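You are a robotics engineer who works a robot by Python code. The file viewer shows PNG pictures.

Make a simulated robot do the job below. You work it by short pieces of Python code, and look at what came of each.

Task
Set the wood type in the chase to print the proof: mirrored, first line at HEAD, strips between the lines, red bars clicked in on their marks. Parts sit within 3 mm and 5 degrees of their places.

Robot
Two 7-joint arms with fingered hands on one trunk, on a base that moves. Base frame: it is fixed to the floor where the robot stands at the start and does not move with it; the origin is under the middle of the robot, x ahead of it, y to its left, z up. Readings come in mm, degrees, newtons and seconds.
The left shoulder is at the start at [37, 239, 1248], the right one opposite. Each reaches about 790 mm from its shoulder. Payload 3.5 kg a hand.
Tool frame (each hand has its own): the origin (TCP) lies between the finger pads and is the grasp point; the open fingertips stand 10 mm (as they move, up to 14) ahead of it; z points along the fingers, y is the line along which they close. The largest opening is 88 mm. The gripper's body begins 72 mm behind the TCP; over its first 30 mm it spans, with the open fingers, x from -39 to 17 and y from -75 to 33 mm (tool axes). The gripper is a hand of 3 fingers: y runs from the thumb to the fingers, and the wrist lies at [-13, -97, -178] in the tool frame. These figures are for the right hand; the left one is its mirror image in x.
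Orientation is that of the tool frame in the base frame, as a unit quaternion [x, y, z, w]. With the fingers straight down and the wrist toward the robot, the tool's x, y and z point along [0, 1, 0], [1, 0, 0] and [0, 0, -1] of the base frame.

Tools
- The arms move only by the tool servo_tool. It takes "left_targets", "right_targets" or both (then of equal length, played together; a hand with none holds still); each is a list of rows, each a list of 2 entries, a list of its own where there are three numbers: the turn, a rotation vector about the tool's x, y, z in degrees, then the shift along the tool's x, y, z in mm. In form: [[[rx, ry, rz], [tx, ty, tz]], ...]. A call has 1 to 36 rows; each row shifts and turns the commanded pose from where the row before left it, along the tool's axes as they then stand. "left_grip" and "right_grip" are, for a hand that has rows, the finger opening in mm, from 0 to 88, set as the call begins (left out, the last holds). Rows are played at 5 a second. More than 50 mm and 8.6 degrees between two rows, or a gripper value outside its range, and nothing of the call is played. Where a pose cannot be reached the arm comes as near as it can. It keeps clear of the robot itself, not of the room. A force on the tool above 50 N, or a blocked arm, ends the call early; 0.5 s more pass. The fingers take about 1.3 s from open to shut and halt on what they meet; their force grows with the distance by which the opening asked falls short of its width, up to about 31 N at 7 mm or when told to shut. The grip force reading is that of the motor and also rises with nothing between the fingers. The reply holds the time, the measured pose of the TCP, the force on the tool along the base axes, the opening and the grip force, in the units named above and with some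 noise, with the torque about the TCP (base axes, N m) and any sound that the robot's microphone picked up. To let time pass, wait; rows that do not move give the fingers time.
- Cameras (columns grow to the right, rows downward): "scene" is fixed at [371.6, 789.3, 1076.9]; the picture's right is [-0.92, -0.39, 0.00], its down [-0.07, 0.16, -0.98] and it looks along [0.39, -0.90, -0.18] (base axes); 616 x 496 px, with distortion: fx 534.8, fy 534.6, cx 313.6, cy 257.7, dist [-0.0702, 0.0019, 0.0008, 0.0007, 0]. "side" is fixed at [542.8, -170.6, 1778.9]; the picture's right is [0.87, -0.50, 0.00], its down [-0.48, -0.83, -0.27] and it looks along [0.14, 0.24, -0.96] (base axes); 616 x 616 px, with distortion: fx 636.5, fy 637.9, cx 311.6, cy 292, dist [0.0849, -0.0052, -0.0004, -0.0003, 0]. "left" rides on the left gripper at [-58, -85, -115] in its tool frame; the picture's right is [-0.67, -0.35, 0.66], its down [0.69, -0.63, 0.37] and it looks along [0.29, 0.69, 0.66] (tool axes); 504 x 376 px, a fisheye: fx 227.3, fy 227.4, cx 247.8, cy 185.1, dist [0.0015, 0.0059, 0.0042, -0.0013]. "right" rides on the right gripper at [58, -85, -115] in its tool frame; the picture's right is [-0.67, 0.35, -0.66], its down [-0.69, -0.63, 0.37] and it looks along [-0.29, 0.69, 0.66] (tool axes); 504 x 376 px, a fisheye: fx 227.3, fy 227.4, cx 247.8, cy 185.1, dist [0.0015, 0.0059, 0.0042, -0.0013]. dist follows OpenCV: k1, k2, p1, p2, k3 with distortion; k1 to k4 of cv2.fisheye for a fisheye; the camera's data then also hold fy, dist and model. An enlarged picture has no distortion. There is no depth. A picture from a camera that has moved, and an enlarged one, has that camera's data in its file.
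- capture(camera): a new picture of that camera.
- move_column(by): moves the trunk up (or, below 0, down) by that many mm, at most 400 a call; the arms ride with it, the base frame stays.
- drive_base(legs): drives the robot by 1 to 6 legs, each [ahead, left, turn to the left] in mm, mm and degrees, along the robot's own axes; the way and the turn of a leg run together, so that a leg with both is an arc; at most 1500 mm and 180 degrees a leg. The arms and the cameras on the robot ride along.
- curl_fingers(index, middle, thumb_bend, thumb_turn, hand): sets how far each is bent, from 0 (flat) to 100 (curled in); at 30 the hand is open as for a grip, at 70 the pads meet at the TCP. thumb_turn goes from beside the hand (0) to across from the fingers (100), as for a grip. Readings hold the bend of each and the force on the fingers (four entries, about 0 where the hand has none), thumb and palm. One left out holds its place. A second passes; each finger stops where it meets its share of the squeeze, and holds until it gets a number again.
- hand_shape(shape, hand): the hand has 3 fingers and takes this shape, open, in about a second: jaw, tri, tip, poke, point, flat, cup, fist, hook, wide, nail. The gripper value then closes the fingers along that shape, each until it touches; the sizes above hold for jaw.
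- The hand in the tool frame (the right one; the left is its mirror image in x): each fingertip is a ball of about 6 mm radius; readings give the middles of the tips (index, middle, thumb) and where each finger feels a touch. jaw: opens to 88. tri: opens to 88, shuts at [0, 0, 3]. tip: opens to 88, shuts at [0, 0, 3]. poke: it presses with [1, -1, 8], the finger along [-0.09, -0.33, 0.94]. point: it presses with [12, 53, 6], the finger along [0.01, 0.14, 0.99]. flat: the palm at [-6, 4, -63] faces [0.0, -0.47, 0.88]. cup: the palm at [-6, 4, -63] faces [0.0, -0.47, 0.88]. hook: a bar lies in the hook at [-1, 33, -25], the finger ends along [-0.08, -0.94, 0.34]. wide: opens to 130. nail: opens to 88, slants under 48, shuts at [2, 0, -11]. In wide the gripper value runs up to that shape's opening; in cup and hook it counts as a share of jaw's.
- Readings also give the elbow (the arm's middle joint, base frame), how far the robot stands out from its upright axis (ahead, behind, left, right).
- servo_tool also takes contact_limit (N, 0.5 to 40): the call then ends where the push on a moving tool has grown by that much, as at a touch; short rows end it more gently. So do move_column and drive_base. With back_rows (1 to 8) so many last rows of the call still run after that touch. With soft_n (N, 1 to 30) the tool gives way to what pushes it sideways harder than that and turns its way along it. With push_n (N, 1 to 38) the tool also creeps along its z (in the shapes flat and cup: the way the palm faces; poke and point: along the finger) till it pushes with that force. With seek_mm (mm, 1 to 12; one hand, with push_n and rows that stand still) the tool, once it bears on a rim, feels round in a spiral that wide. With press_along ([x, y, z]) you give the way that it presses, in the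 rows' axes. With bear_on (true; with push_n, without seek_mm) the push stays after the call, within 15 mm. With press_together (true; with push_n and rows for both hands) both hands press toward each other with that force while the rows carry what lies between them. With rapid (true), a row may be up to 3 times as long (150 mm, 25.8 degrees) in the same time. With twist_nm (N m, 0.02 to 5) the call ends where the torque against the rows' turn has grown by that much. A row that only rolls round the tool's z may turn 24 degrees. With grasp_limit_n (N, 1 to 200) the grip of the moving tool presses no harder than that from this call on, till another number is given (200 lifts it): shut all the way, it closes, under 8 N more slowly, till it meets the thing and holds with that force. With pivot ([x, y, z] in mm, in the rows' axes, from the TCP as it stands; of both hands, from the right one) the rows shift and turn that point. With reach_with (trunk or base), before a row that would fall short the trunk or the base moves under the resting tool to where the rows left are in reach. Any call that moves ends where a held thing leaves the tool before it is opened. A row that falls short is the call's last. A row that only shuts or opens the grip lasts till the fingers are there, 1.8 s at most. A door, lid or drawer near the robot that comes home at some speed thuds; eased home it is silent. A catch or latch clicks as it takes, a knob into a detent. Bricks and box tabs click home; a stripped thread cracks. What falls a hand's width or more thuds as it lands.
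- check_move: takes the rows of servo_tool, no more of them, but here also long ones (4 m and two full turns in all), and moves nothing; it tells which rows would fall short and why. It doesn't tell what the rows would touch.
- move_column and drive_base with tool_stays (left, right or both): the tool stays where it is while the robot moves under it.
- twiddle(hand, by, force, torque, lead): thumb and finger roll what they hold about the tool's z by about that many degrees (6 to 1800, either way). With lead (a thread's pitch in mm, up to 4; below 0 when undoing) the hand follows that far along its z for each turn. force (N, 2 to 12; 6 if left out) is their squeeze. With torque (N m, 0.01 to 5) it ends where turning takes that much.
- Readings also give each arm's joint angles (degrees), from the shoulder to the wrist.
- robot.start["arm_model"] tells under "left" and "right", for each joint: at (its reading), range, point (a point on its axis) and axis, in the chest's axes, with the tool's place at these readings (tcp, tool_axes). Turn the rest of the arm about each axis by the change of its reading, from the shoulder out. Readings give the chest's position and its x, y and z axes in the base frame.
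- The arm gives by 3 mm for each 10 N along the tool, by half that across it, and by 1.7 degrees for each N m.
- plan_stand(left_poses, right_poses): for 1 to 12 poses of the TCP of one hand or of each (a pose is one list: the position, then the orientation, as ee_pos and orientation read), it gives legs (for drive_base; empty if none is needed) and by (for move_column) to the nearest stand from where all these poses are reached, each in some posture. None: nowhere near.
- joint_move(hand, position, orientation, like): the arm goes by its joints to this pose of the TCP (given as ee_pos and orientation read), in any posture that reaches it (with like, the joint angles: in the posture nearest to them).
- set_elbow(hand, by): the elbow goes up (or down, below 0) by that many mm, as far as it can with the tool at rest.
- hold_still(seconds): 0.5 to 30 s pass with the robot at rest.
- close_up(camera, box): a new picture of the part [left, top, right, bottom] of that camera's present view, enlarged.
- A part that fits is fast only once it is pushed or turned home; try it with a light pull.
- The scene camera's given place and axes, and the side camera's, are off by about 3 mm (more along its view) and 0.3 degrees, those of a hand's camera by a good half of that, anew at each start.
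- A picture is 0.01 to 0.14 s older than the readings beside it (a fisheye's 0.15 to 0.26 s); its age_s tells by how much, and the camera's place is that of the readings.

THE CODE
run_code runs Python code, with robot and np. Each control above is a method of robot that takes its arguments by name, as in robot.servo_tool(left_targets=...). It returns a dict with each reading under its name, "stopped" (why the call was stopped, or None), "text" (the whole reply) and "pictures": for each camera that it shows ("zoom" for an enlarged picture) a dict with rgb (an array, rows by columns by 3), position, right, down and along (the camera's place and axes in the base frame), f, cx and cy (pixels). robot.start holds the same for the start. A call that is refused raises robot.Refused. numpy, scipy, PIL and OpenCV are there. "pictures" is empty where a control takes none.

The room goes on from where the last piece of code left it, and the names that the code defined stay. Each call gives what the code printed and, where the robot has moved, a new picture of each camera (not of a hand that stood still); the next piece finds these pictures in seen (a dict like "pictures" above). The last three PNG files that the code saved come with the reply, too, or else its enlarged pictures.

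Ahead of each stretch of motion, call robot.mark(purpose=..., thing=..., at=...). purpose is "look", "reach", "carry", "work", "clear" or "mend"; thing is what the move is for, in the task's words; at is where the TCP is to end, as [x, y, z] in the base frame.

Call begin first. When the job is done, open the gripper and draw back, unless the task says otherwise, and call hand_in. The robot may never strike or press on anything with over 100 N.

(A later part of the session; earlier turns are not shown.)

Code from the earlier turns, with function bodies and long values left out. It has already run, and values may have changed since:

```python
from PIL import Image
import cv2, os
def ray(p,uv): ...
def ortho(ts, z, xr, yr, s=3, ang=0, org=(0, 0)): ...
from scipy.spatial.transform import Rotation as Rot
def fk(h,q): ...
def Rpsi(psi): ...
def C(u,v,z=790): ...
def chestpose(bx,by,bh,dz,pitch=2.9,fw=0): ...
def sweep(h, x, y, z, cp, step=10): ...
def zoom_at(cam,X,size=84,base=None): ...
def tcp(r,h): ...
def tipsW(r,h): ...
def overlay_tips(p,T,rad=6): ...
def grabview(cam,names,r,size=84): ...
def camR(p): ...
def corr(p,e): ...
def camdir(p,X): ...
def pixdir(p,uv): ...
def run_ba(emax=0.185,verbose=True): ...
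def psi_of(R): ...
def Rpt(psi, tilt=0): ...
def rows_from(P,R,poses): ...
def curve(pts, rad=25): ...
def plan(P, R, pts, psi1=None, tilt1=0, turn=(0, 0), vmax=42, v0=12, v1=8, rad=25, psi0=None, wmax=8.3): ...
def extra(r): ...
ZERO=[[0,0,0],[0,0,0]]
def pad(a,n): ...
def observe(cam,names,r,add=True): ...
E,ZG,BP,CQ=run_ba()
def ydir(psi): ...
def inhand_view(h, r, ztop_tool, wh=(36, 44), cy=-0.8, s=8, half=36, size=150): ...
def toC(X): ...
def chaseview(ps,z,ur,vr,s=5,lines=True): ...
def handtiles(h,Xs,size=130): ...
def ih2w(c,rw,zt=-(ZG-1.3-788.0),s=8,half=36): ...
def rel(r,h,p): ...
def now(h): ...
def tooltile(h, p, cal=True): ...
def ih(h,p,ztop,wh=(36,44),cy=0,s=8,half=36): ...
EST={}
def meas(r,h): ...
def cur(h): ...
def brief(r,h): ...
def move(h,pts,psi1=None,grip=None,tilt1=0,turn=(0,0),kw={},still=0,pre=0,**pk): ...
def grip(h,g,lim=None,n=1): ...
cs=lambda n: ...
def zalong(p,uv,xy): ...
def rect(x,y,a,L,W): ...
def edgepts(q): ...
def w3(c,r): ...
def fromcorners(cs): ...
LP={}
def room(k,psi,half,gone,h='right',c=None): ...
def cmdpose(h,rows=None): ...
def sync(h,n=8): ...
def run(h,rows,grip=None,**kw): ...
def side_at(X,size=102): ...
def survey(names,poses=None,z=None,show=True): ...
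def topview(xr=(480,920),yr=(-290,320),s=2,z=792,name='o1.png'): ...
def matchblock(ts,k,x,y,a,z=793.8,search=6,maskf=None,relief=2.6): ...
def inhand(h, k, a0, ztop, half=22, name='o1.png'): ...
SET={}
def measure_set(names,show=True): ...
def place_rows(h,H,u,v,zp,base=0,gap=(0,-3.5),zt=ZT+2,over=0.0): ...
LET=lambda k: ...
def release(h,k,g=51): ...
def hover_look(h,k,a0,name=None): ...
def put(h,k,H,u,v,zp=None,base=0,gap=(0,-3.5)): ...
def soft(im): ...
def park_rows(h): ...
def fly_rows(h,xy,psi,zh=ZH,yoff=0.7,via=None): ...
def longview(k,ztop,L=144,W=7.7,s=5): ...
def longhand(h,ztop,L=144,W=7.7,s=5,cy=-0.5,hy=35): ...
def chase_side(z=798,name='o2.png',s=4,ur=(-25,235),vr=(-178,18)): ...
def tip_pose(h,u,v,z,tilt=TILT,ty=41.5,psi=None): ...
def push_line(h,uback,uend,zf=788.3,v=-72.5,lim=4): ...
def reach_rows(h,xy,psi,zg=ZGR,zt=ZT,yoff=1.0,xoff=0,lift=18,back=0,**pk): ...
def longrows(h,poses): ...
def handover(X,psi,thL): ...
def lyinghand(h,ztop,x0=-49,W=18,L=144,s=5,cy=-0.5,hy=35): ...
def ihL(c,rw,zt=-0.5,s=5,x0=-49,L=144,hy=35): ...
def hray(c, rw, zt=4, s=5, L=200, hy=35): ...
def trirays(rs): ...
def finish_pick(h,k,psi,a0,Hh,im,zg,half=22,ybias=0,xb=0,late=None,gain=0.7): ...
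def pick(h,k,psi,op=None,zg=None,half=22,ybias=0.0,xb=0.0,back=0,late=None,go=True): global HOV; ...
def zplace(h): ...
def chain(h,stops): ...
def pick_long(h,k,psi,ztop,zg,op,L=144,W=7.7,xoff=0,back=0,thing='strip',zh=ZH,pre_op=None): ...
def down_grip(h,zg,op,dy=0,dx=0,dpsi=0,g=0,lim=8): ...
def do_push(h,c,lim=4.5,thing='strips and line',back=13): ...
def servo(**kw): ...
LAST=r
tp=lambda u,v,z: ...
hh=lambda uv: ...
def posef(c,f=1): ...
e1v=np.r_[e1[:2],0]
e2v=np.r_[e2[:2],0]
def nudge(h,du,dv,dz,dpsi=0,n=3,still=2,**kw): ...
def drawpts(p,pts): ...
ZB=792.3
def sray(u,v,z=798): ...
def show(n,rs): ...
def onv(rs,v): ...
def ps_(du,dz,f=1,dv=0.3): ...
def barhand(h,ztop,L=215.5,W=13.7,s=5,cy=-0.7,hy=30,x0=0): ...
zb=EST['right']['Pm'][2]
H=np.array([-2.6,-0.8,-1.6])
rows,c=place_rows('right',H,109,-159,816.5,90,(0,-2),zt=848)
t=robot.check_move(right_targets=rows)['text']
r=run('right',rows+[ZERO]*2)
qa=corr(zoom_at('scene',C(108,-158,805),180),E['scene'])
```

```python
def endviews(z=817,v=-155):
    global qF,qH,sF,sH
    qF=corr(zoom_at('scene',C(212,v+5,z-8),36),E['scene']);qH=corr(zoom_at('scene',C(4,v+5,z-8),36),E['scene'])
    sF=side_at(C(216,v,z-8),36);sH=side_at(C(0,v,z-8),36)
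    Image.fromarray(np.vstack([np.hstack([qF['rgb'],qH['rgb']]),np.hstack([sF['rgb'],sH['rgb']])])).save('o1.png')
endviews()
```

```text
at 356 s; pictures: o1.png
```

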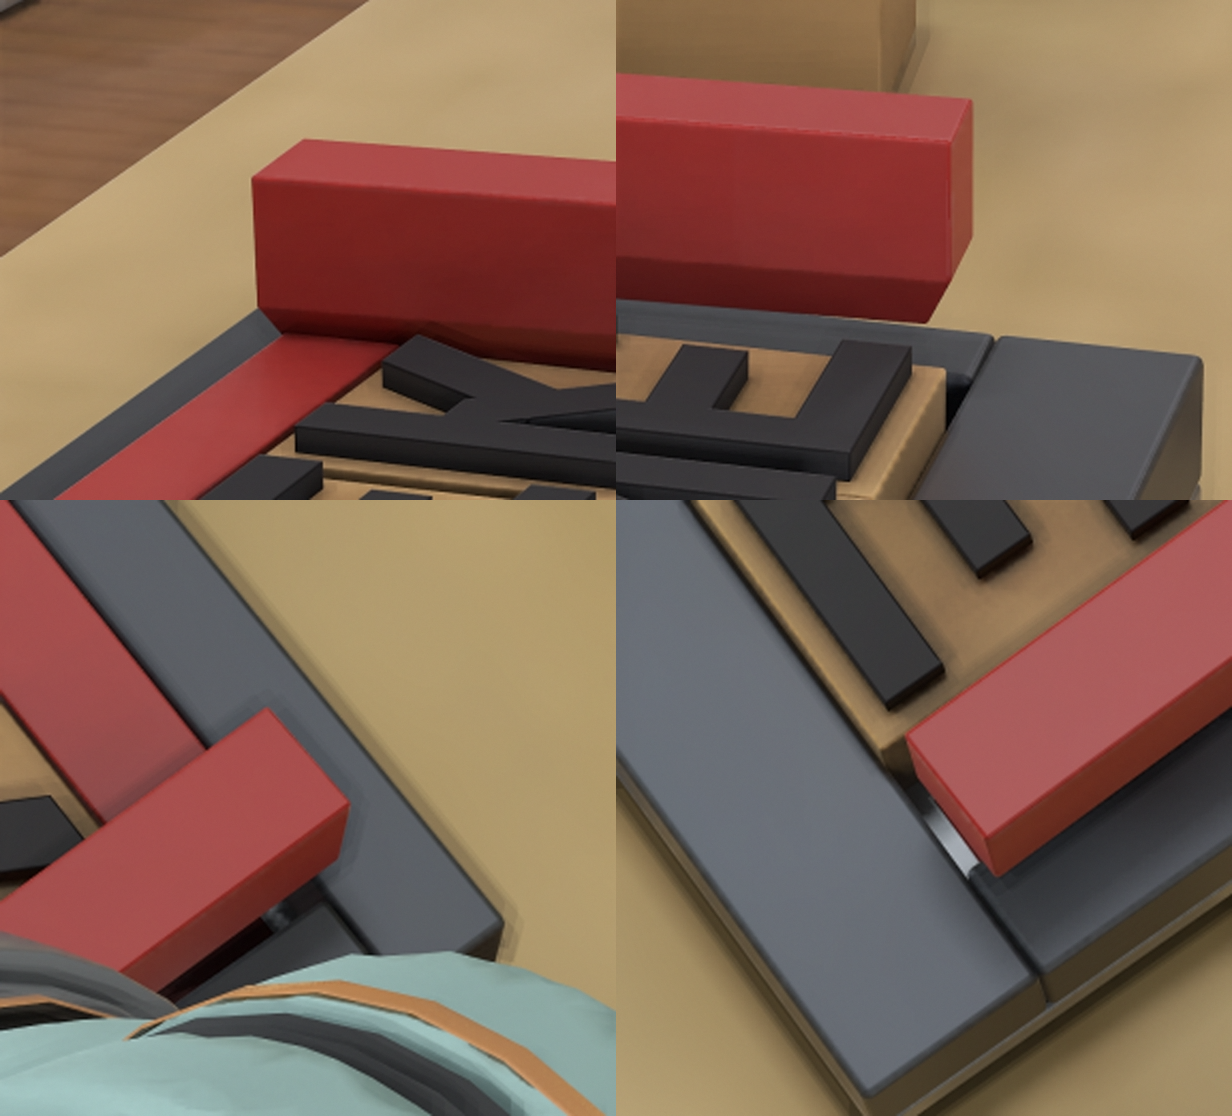

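```python
a1=show('foot left',[ray(qF,(252,178)),ray(sF,(270,208))])
a2=show('foot right',[ray(qF,(303,139)),ray(sF,(350,302))])
b1=show('head left',[ray(qH,(951-616,141)),ray(sH,(907-616,237))])
b2=show('head right',[ray(qH,(972-616,99)),ray(sH,(988-616,338))])
show('E4 corner',[ray(qH,(945-616,368)),ray(sH,(882-616,253))])
show('chase outer corner',[ray(qH,(1200-616,356)),ray(sH,(1040-616,470))]) 
show('wall joint',[ray(qH,(996-616,338)),ray(sH,(1040-616,468))])
```

```text
foot left [ 217. -147.] 816.8 [0.2, 0.2]
foot right [ 217.3 -160.4] 817.1 [0.23, 0.23]
head left [   1.2 -152.7] 820.0 [0.09, 0.09]
head right [   1.7 -166.1] 820.0 [0.06, 0.06]
E4 corner [   0.1 -146.5] 798.0 [0.25, 0.25]
chase outer corner [ -10.5 -174.9] 791.8 [10.67, 10.67]
wall joint [   0.2 -173.1] 791.5 [0.1, 0.1]
at 356 s; pictures: none, as the robot has not moved
```

```python
P,R=cur('right')
Dv=np.radians(-1.5)*np.array([0,0,1.])+np.radians(-0.8)*e2v
def ps_(dv,dz,f=1,du=-1.3): return (P+du*f*e1v+dv*e2v+[0,0,dz],Rot.from_rotvec(Dv*f).as_matrix()@R)
poses=[ps_(-0.2,-1.5,0.7),ps_(-0.2,-3.8),ps_(0.4,-5.2),ps_(2,-5.3),ps_(3.4,-5.3),ps_(4.4,-5.3)]
robot.mark(purpose='work',thing='long red bar',at=poses[-1][0].round().tolist())
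r=run('right',rows_from(P,R,poses)+[ZERO]*2,contact_limit=5);print(r.get('right_mean force'),EST['right']['Pm'][2]-zb,r['right_finger forces'])
endviews(812,-152)
Image.fromarray(zoom_at('scene',C(110,-140,803),50)['rgb']).save('o2.png')
chase_side(798,'o3.png',ur=(-25,240),vr=(-190,10),s=4);
```

```text
t=357.4 right [694.39 112.26 811.2 ] C [ 106.83 -152.02] psi 96.7 inn [-0.32  1.54 -0.2 ] F [0.1, -1.8, 0.3] gap 6.9 gf 10.6 elbz 1030.7  
[-0.08, -1.5, -1.51] 21.749481828577927 [6.4, 3.4, 0.0, 0.0, 10.6, 0.1]
at 357 s; pictures: scene, right, side, o1.png, o2.png, o3.png
```

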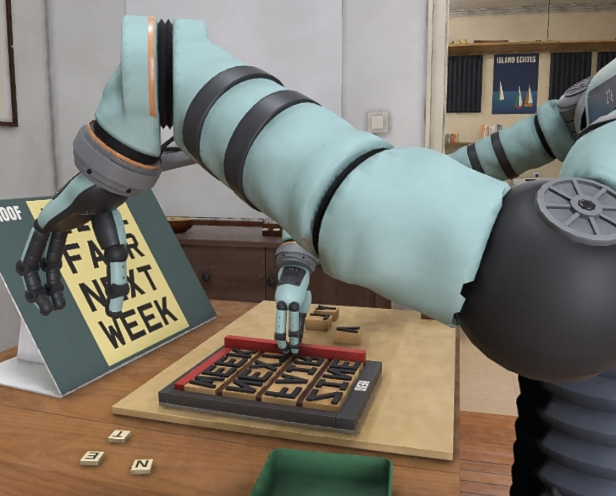

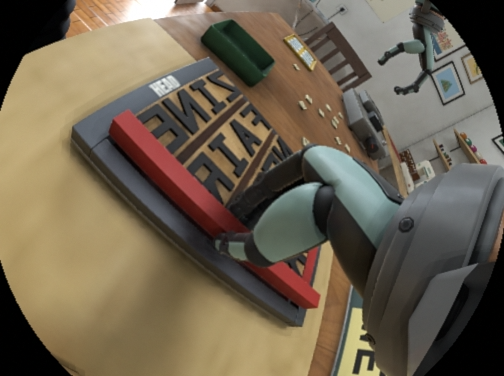

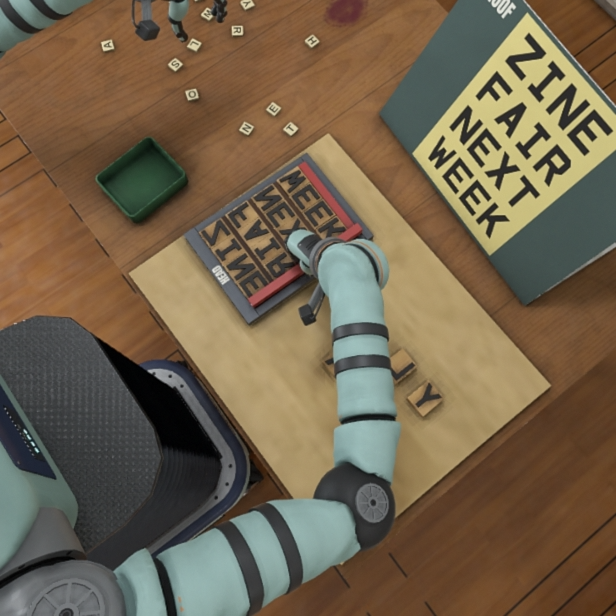

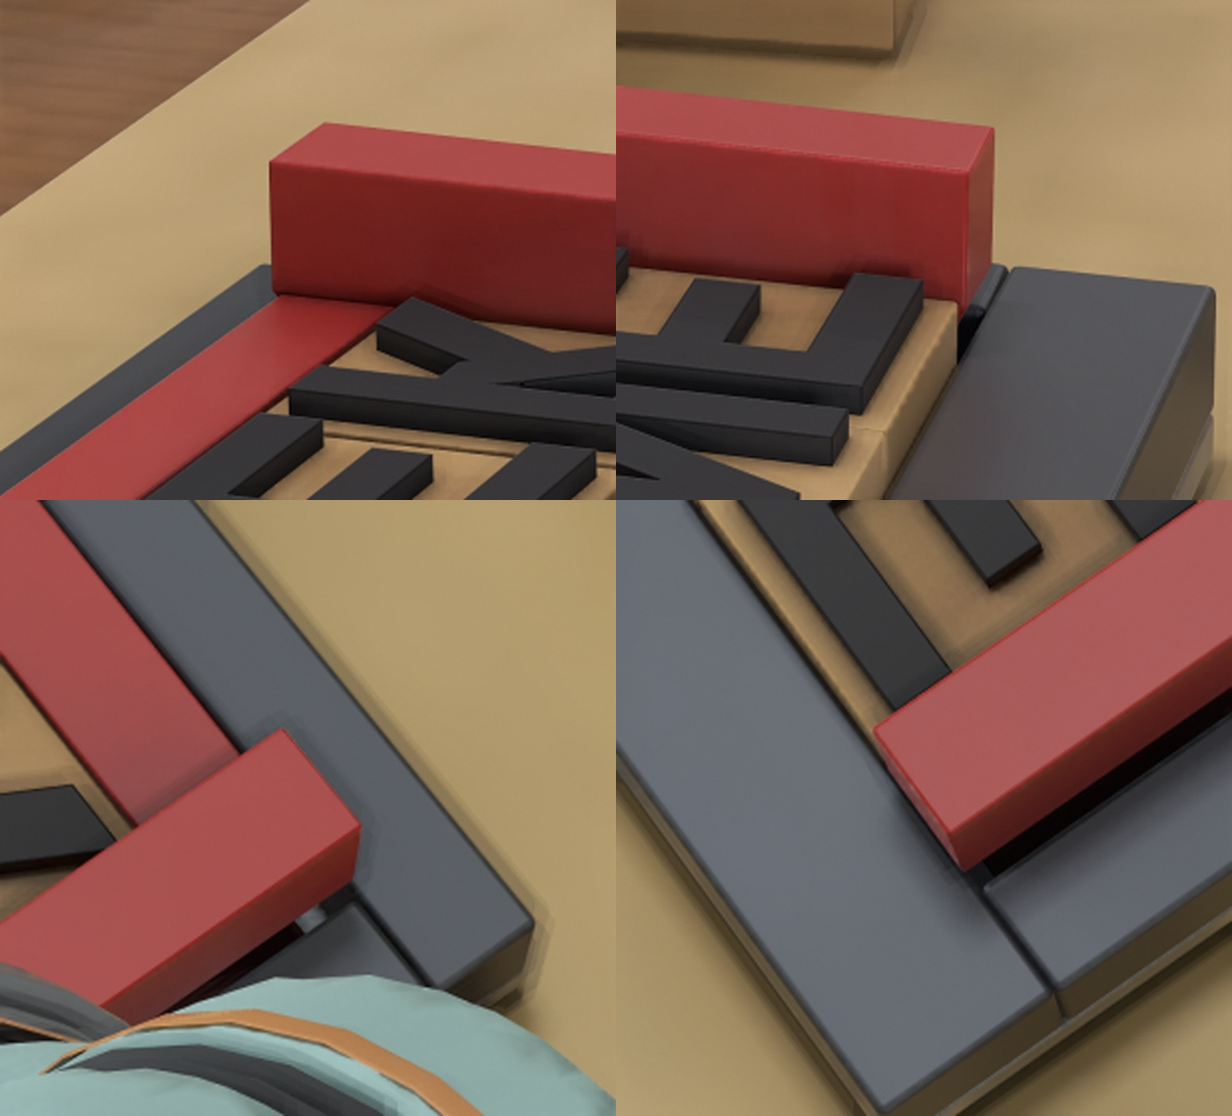

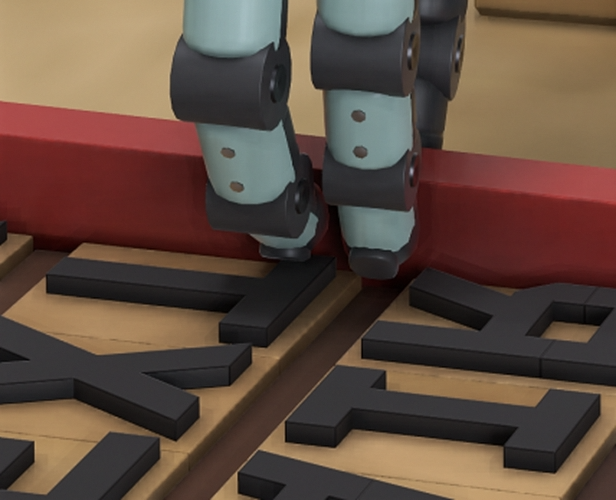

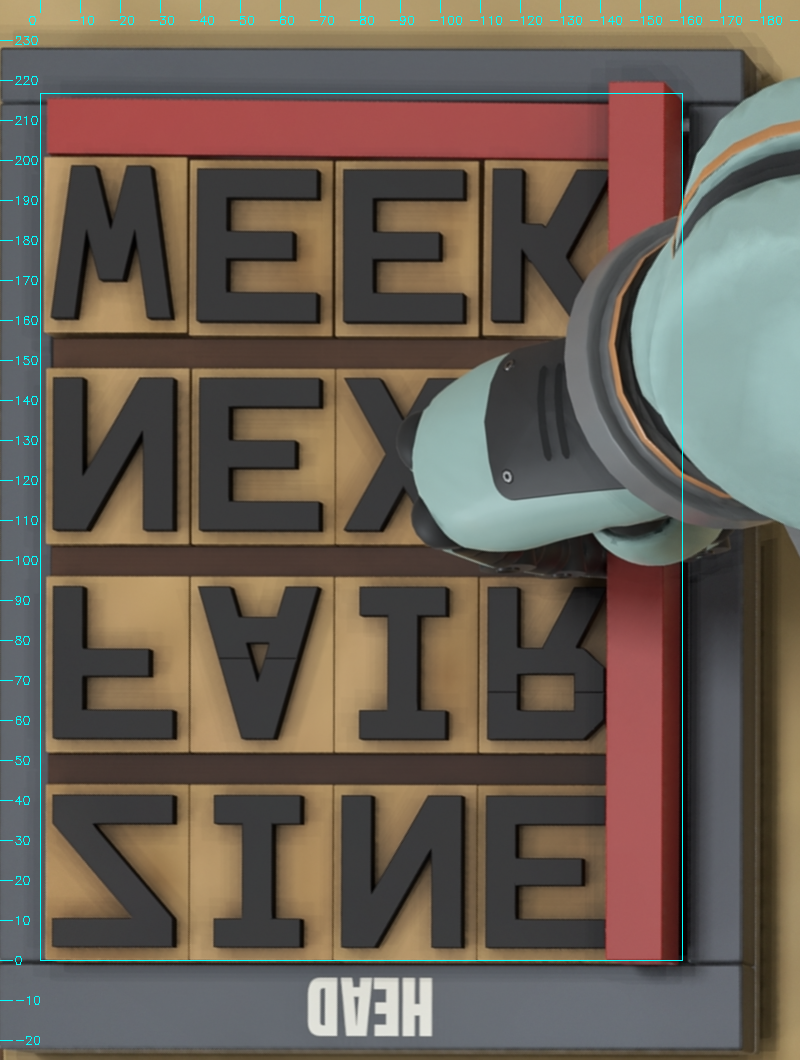

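```python
a1=show('foot left',[ray(qF,(270,161)),ray(sF,(283,229))])
a2=show('foot right',[ray(qF,(325,123)),ray(sF,(360,324))])
b1=show('head left',[ray(qH,(968-616,173)),ray(sH,(874-616,233))])
b2=show('head right',[ray(qH,(993-616,128)),ray(sH,(952-616,331))])
print(tipsW(LAST,'right')[:,2])
```

```text
foot left [ 215. -147.] 814.2 [0.25, 0.25]
foot right [ 214.8 -160.3] 814.4 [0.16, 0.16]
head left [  -0.8 -145.8] 811.8 [0.21, 0.21]
head right [  -0.5 -159. ] 812.1 [0.01, 0.01]
[807.84 808.9  808.1 ]
at 357 s; pictures: none, as the robot has not moved
```

```python
P,R=cur('right')
Dv=np.radians(0.3)*np.array([0,0,1.])+np.radians(0.55)*e2v
poses=[(P+0.8*e1v-0.2*e2v,Rot.from_rotvec(Dv).as_matrix()@R)]
robot.mark(purpose='carry',thing='long red bar',at=poses[-1][0].round().tolist())
r=run('right',rows_from(P,R,poses)+[ZERO]*2,grasp_limit_n=5);print(r.get('right_mean force'),EST['right']['Pm'][2]-zb,r['right_finger forces'])
endviews(812,-152)
```

```text
t=358.4 right [695.21 112.16 811.2 ] C [ 107.63 -152.22] psi 97.0 inn [0.61 0.54 0.99] F [0.3, -0.1, -1.6] gap 8.6 gf 5.4 elbz 1035.8  
[-0.24, -1.07, -0.83] 22.933326071016154 [4.4, 2.2, 0.1, 0.0, 6.3, 0.0]
at 358 s; pictures: scene, side, o1.png
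```

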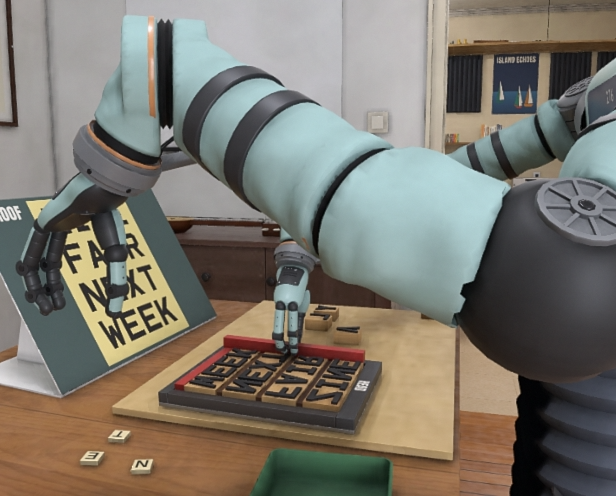

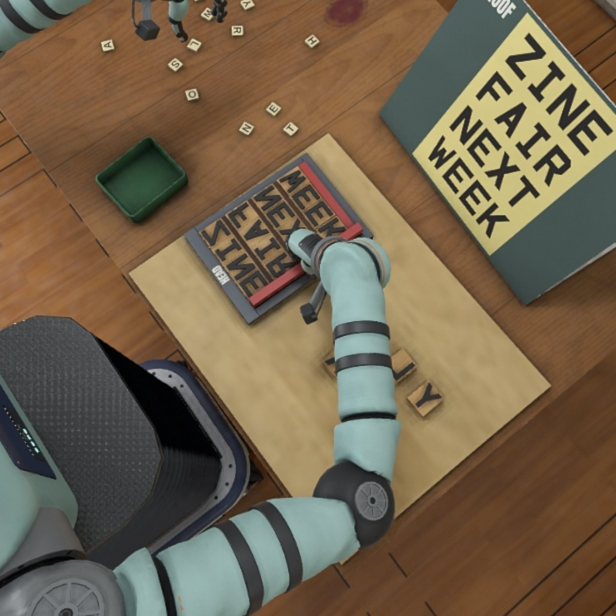

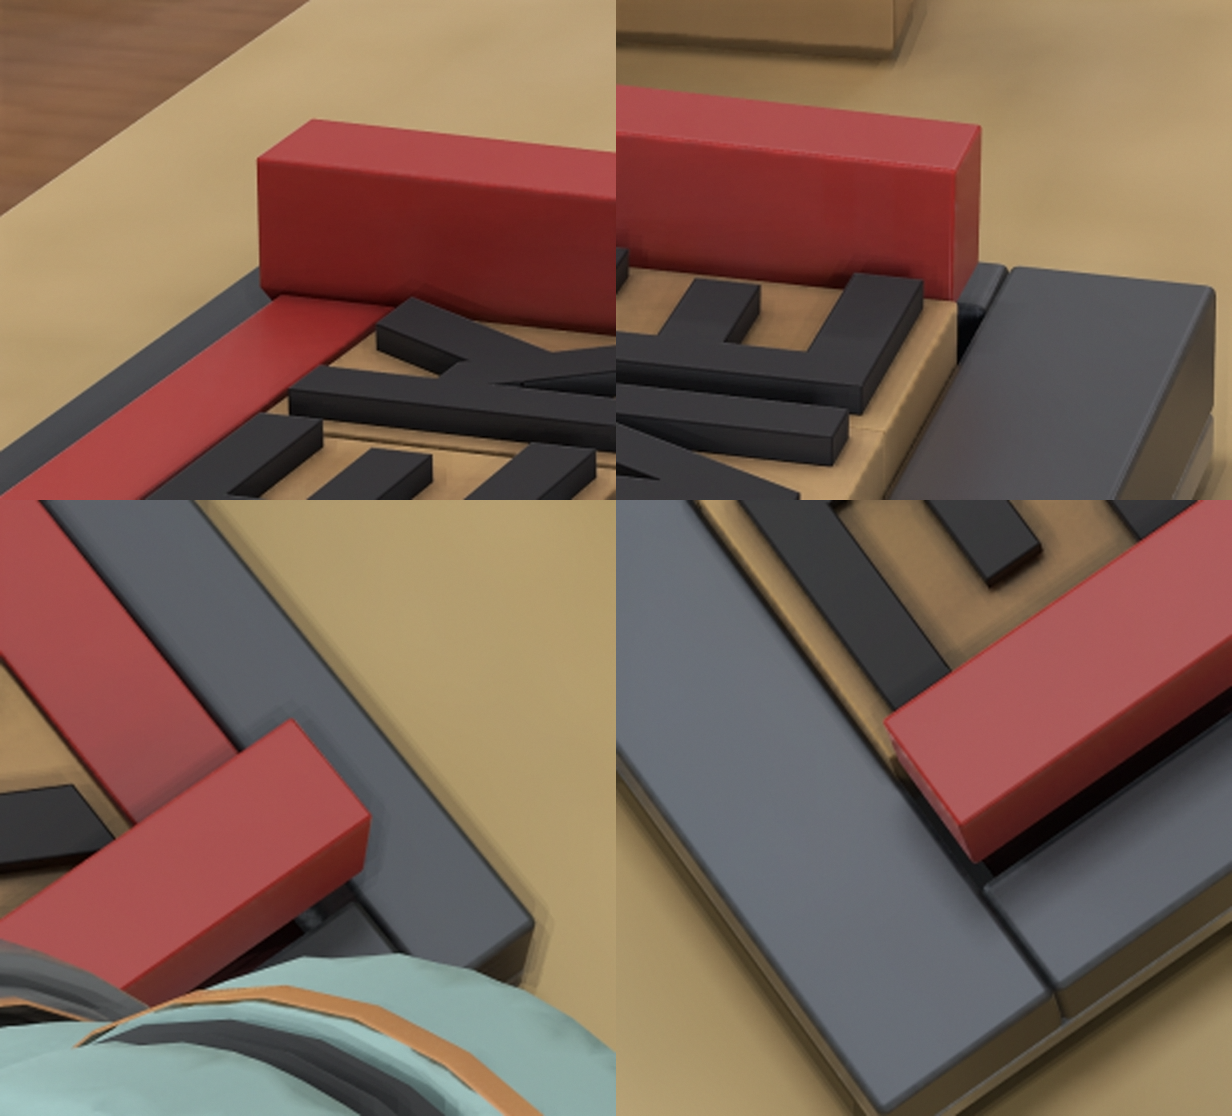

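```python
robot.mark(purpose='clear',thing='long red bar',at=(cur('right')[0]+[0,0,4]).round().tolist())
P,R=cur('right')
r=run('right',rows_from(P,R,[(P+[0,0,2],R),(P+[0,0,4],R)])+[ZERO]*2,grip=21,grasp_limit_n=200);print(r['right_finger forces'],[k_ for k_ in r if 'sound' in k_ or 'hear' in k_],extra(r))
endviews(803,-153)
chase_side(798,'o3.png',ur=(-25,240),vr=(-190,10),s=4);
```

```text
t=359.4 right [695.21 112.16 815.2 ] C [ 107.63 -152.22] psi 97.0 inn [0.77 0.25 0.51] F [0.3, 0.0, -0.6] gap 18.1 gf 0.2 elbz 1032.7  
[0.1, 0.1, 0.0, 0.0, 0.0, 0.0] [] ["right joints allow a turn about the tool's z of: [160.0, -60.0]"]
at 359 s; pictures: scene, right, side, o1.png, o3.png
```

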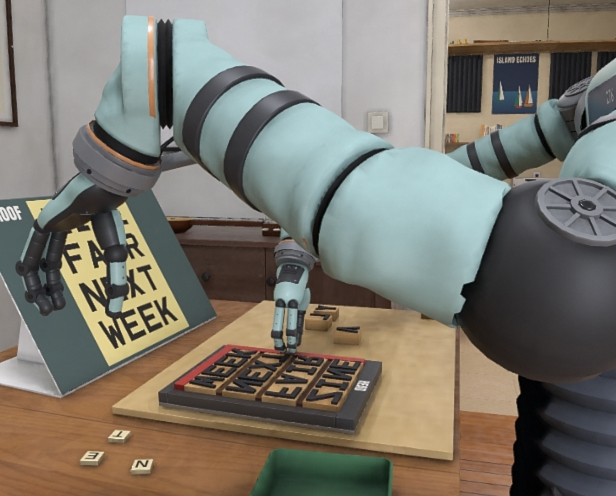

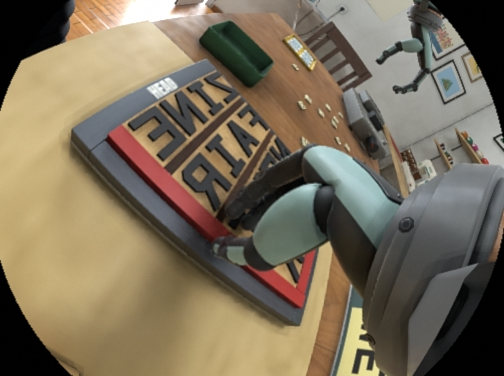

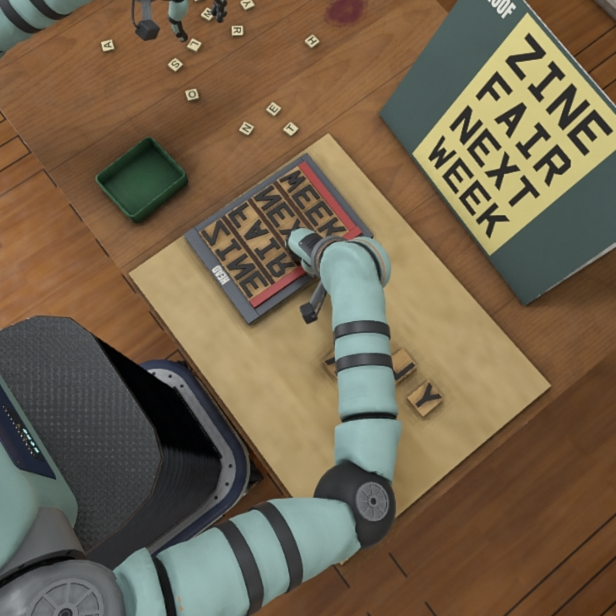

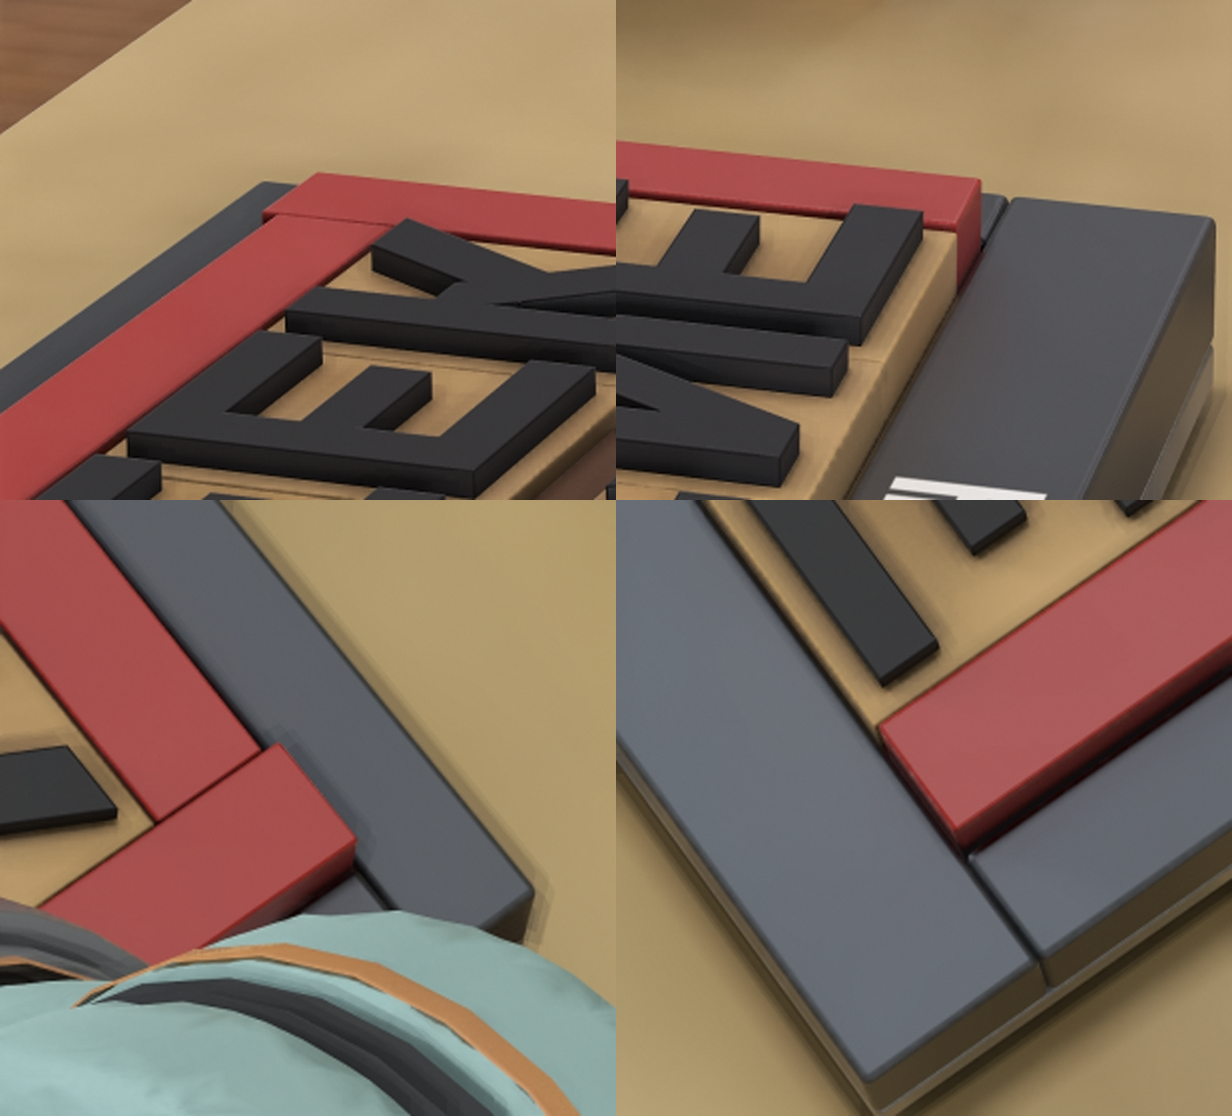

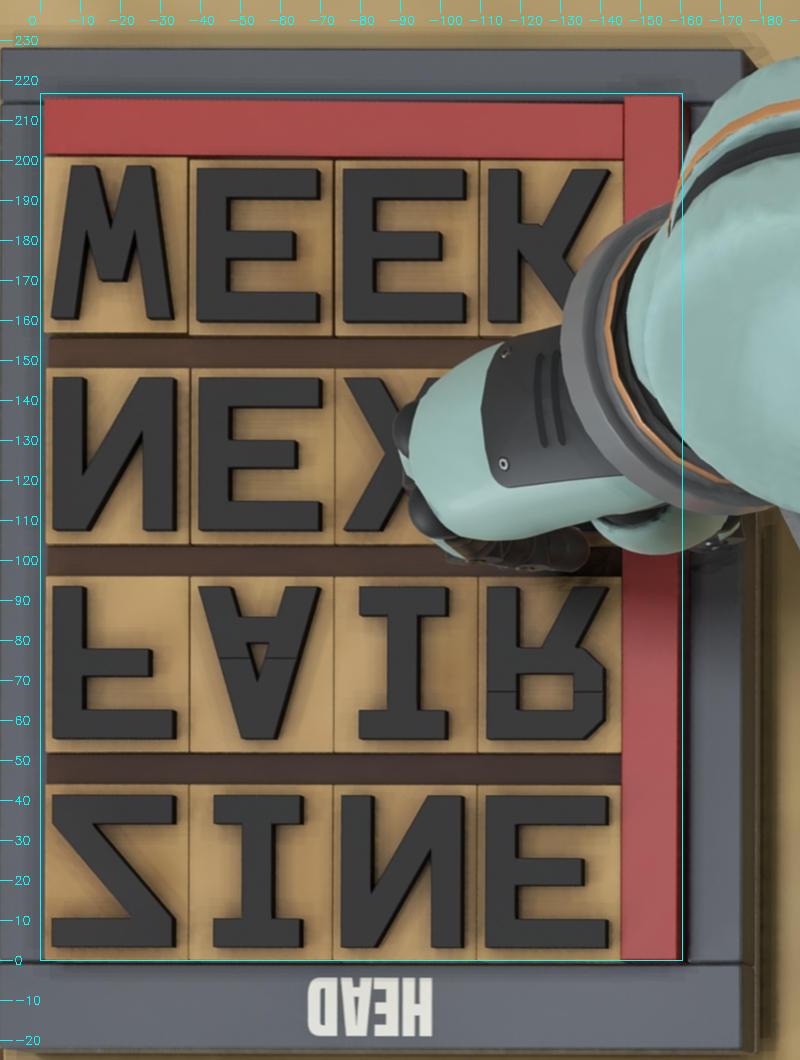

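```python
P,R=cur('right')
Q=Rpsi(96.6)
p1=P-8.7*e2v+1.5*e1v
poses=[(P+(p1-P)*0.6+[0,0,-1],Q),(p1+[0,0,-3],Q),(p1+[0,0,-5.5],Q)]+[(p1+[0,0,-5.5-1.5*i],Q) for i in range(1,11)]
robot.mark(purpose='work',thing='long red bar',at=(p1+[0,0,-9]).round().tolist())
r=run('right',rows_from(P,R,poses),grip=0,grasp_limit_n=12,contact_limit=14)
def sounds(r): return [l for l in r['text'].split('\n') if not l.split(':')[0].startswith(('left','right','time','trunk','robot','stands','chest'))]
print(sounds(r),r['right_finger forces'],r['right_fingertips'],EST['right']['Pm'])
endviews(803,-153)
Image.fromarray(zoom_at('scene',C(110,-150,803),50)['rgb']).save('o2.png')
Image.fromarray(zoom_at('right',C(110,-153,800),110)['rgb']).save('o3.png')
```

```text
sync right [-0.73 -1.12 -0.14] [ 0.19  0.17 -0.04] rms 0.26
t=361.6 right [697.96 103.69 809.16] C [ 109.39 -160.94] psi 96.7 inn [0.73 1.12 0.14] F [-0.2, 0.8, 2.8] gap 0.0 gf 11.9 elbz 1031.1 STOP stopped in row 9 (right hand): the force on the tool changed by as much as was asked; the commanded pose now lies on the row's line, as far along as the tool got 
["stopped in row 9 (right hand): the force on the tool changed by as much as was asked; the commanded pose now lies on the row's line, as far along as the tool got"] [0.0, 0.1, 0.1, 0.0, 0.1, 0.1] [[7.5, 1.4, 3.2], [-8.9, 0.8, 3.4], [0.4, -1.5, 1.8]] [698.69 104.82 809.29]
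at 362 s; pictures: scene, right, side, o1.png, o2.png, o3.png
```

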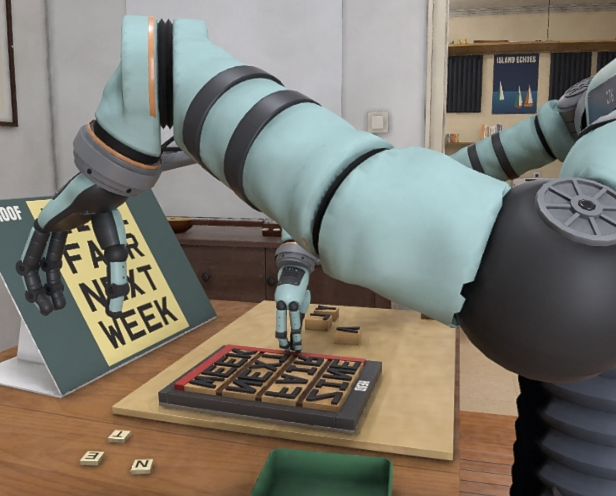

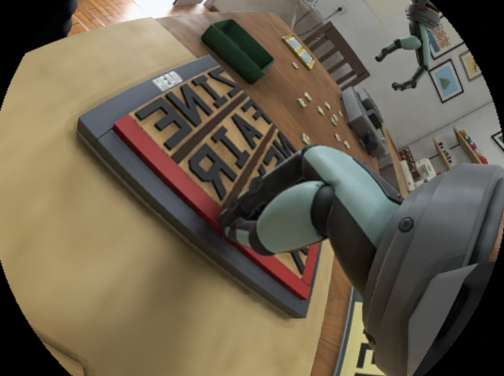

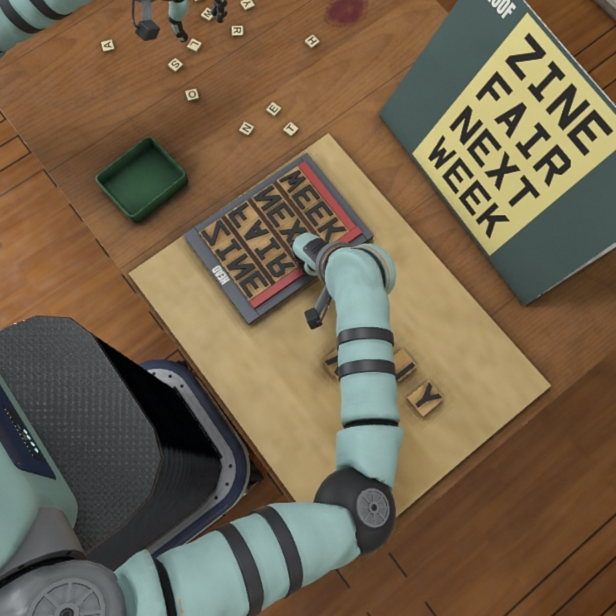

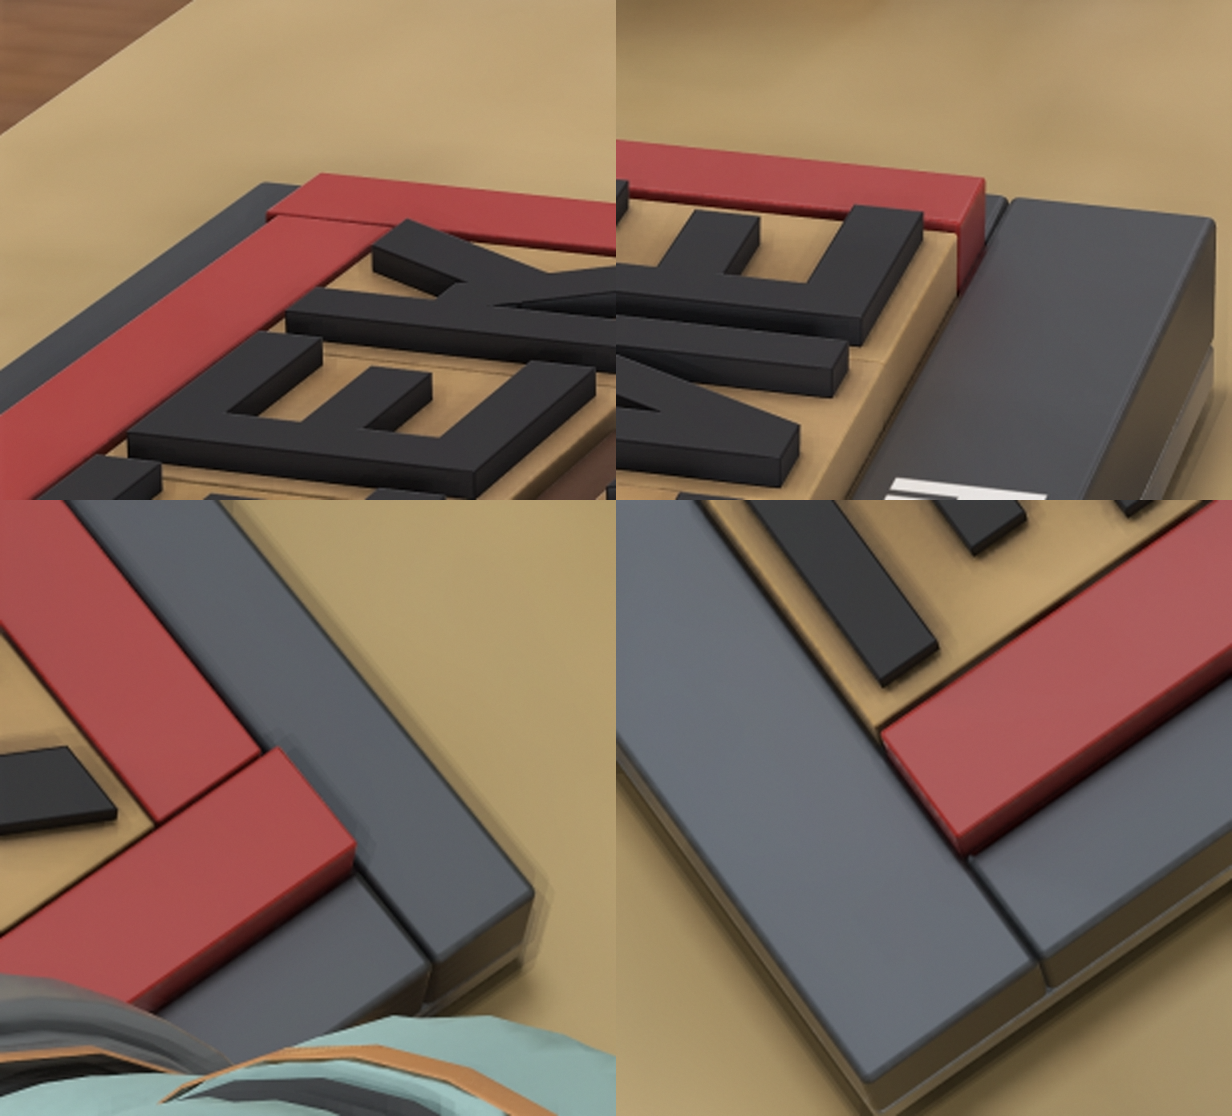

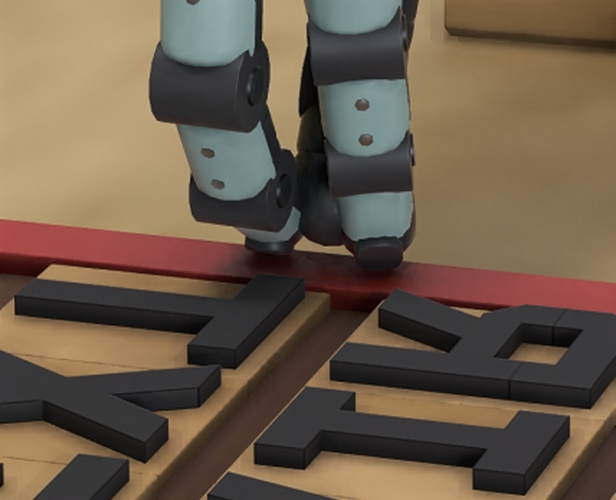

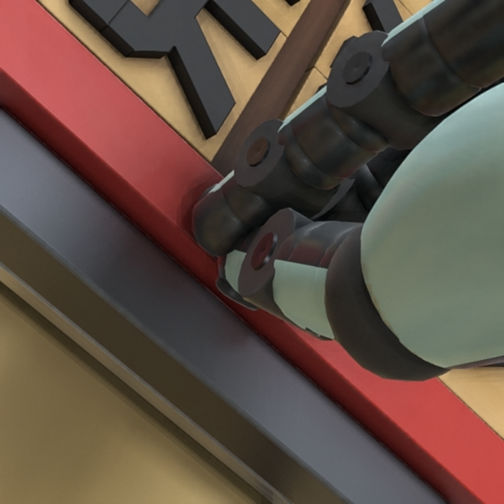

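```python
P,R=cur('right')
robot.mark(purpose='work',thing='long red bar',at=(P+4.3*e2v).round().tolist())
r=run('right',rows_from(P,R,[(P+0.5*e2v+[0,0,1.5],R),(P+4.3*e2v+[0,0,1.0],R)]))
r=run('right',[ZERO]*5,push_n=20)
print(sounds(r),r['right_finger forces'],r['right_fingertips'],EST['right']['Pm'],r.get('right_mean force'))
endviews(803,-153)
Image.fromarray(zoom_at('scene',C(110,-150,803),50)['rgb']).save('o2.png')
Image.fromarray(zoom_at('right',C(110,-153,800),110)['rgb']).save('o3.png')
```

```text
t=362.5 right [697.47 107.97 810.16] C [ 109.39 -156.64] psi 96.7 inn [-0.95  0.93  0.51] F [0.2, -0.4, -0.4] gap 0.0 gf 11.8 elbz 1031.2  
sync right [ 1.36  0.04 -9.64] [ 0.28  0.36 -0.14] rms 0.24
t=364.2 right [697.57 108.62 799.92] C [ 109.56 -156.  ] psi 96.8 inn [-1.36 -0.04  9.64] F [-0.4, -4.3, 20.6] gap 0.0 gf 12.1 elbz 1032.1  ['heard: snap']
['heard: snap'] [0.0, 0.0, 0.0, 0.0, 32.2, 0.0] [[4.6, -1.5, 2.5], [-10.5, 1.0, 2.5], [-2.1, -0.6, 1.5]] [696.21 108.59 809.56] [-0.82, -3.52, 17.25]
at 364 s; pictures: scene, right, side, o1.png, o2.png, o3.png
```

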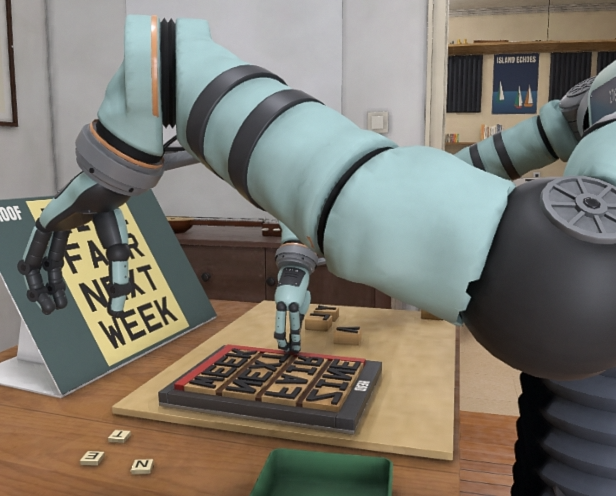

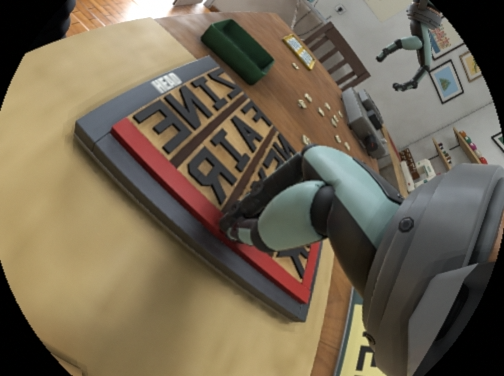

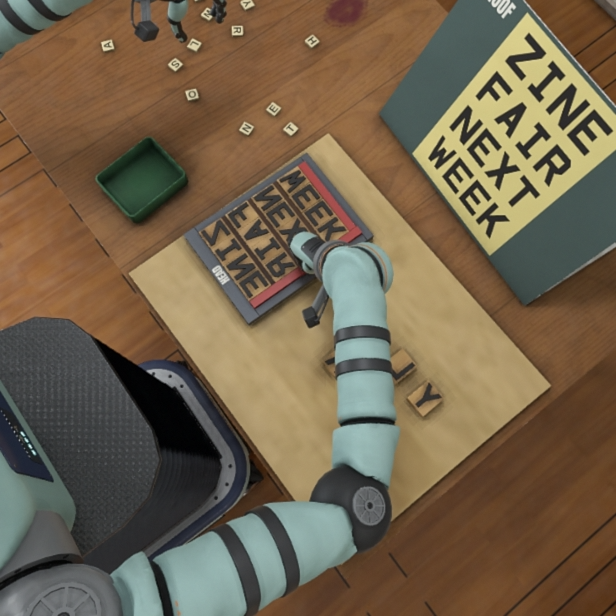

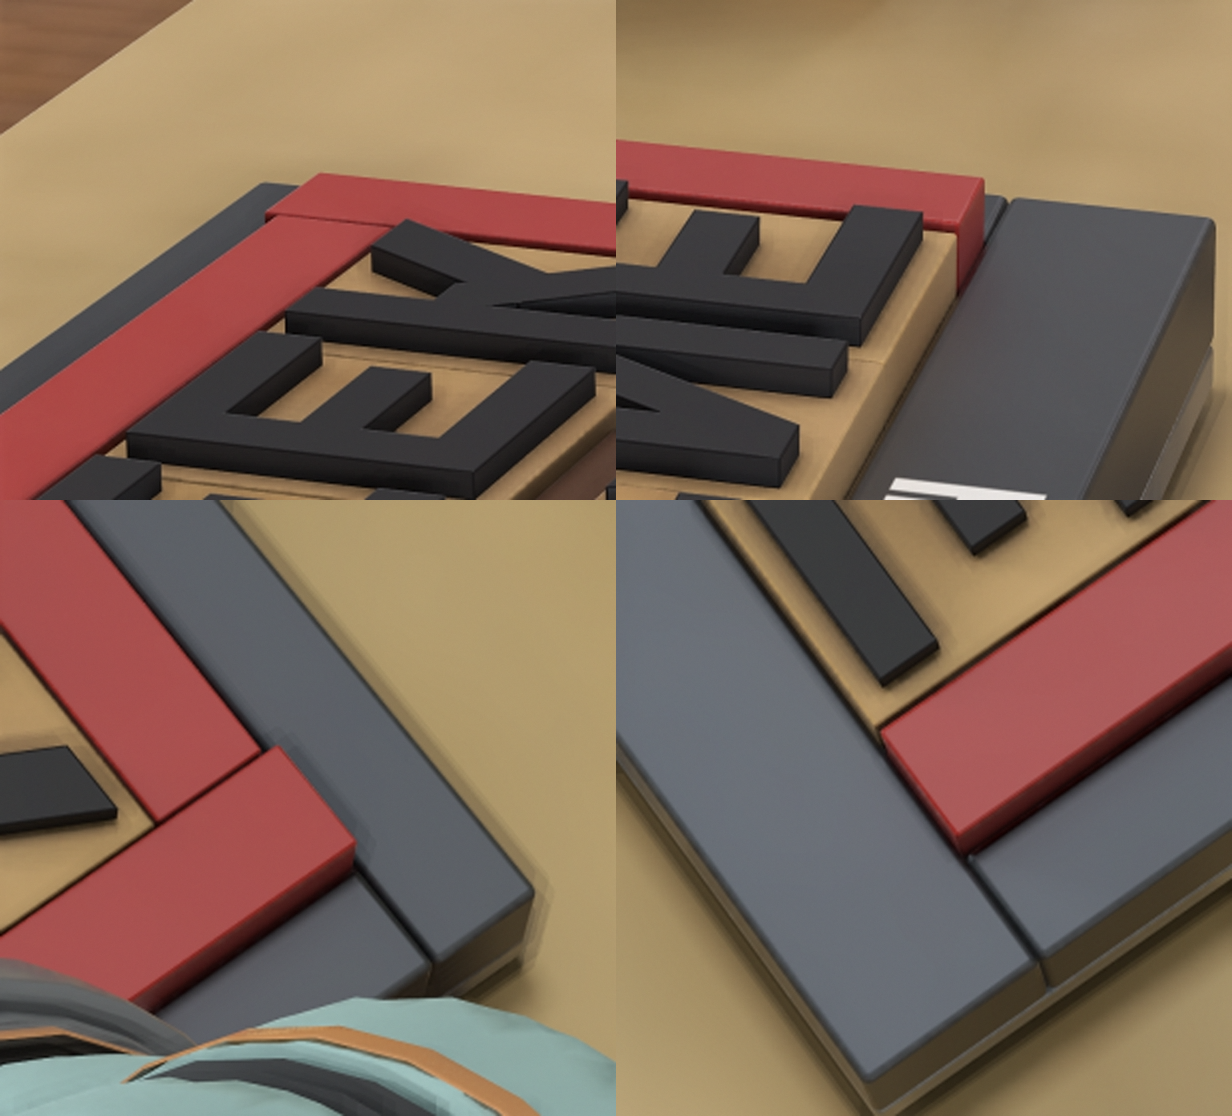

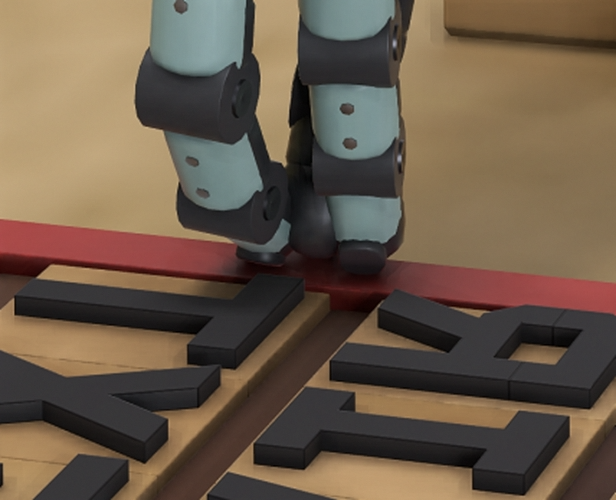

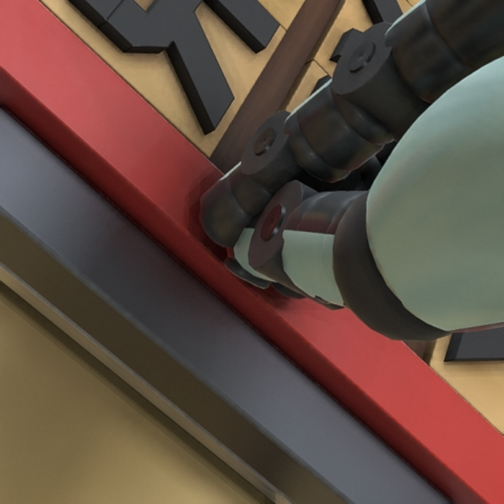

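```python
P,R=cur('right')
tgt=C(209.3,-71.5,811.5)
robot.mark(purpose='reach',thing='short red bar',at=tgt.round().tolist())
poses=plan(P,R,[[P[0],P[1],835],[tgt[0],tgt[1],835],tgt],6.6,turn=(22,12),rad=12,v1=5)
rows=rows_from(P,R,poses);t=robot.check_move(right_targets=rows)['text'];assert t.startswith('every'),t
r=run('right',rows+[ZERO]*2);print(sounds(r),r['right_fingertips'],[toC(x_).round(1) for x_ in tipsW(r,'right')],tipsW(r,'right')[:,2])
Image.fromarray(zoom_at('scene',C(208,-70,803),50)['rgb']).save('o2.png')
chase_side(798,'o3.png',ur=(130,250),s=5);
```

```text
t=368.7 right [786.93 204.03 811.5 ] C [209.3 -71.5] psi 6.6 inn [1.17 0.99 1.23] F [0.4, -0.4, 0.0] gap 0.0 gf 12.2 elbz 1047.8  
[] [[4.5, 0.0, 2.9], [-9.0, 3.4, 4.7], [-2.0, 2.7, 0.8]] [array([210. , -66.2]), array([213.5, -79.7]), array([212.8, -72.7])] [809.89 808.1  811.99]
at 369 s; pictures: scene, right, side, o2.png, o3.png
```

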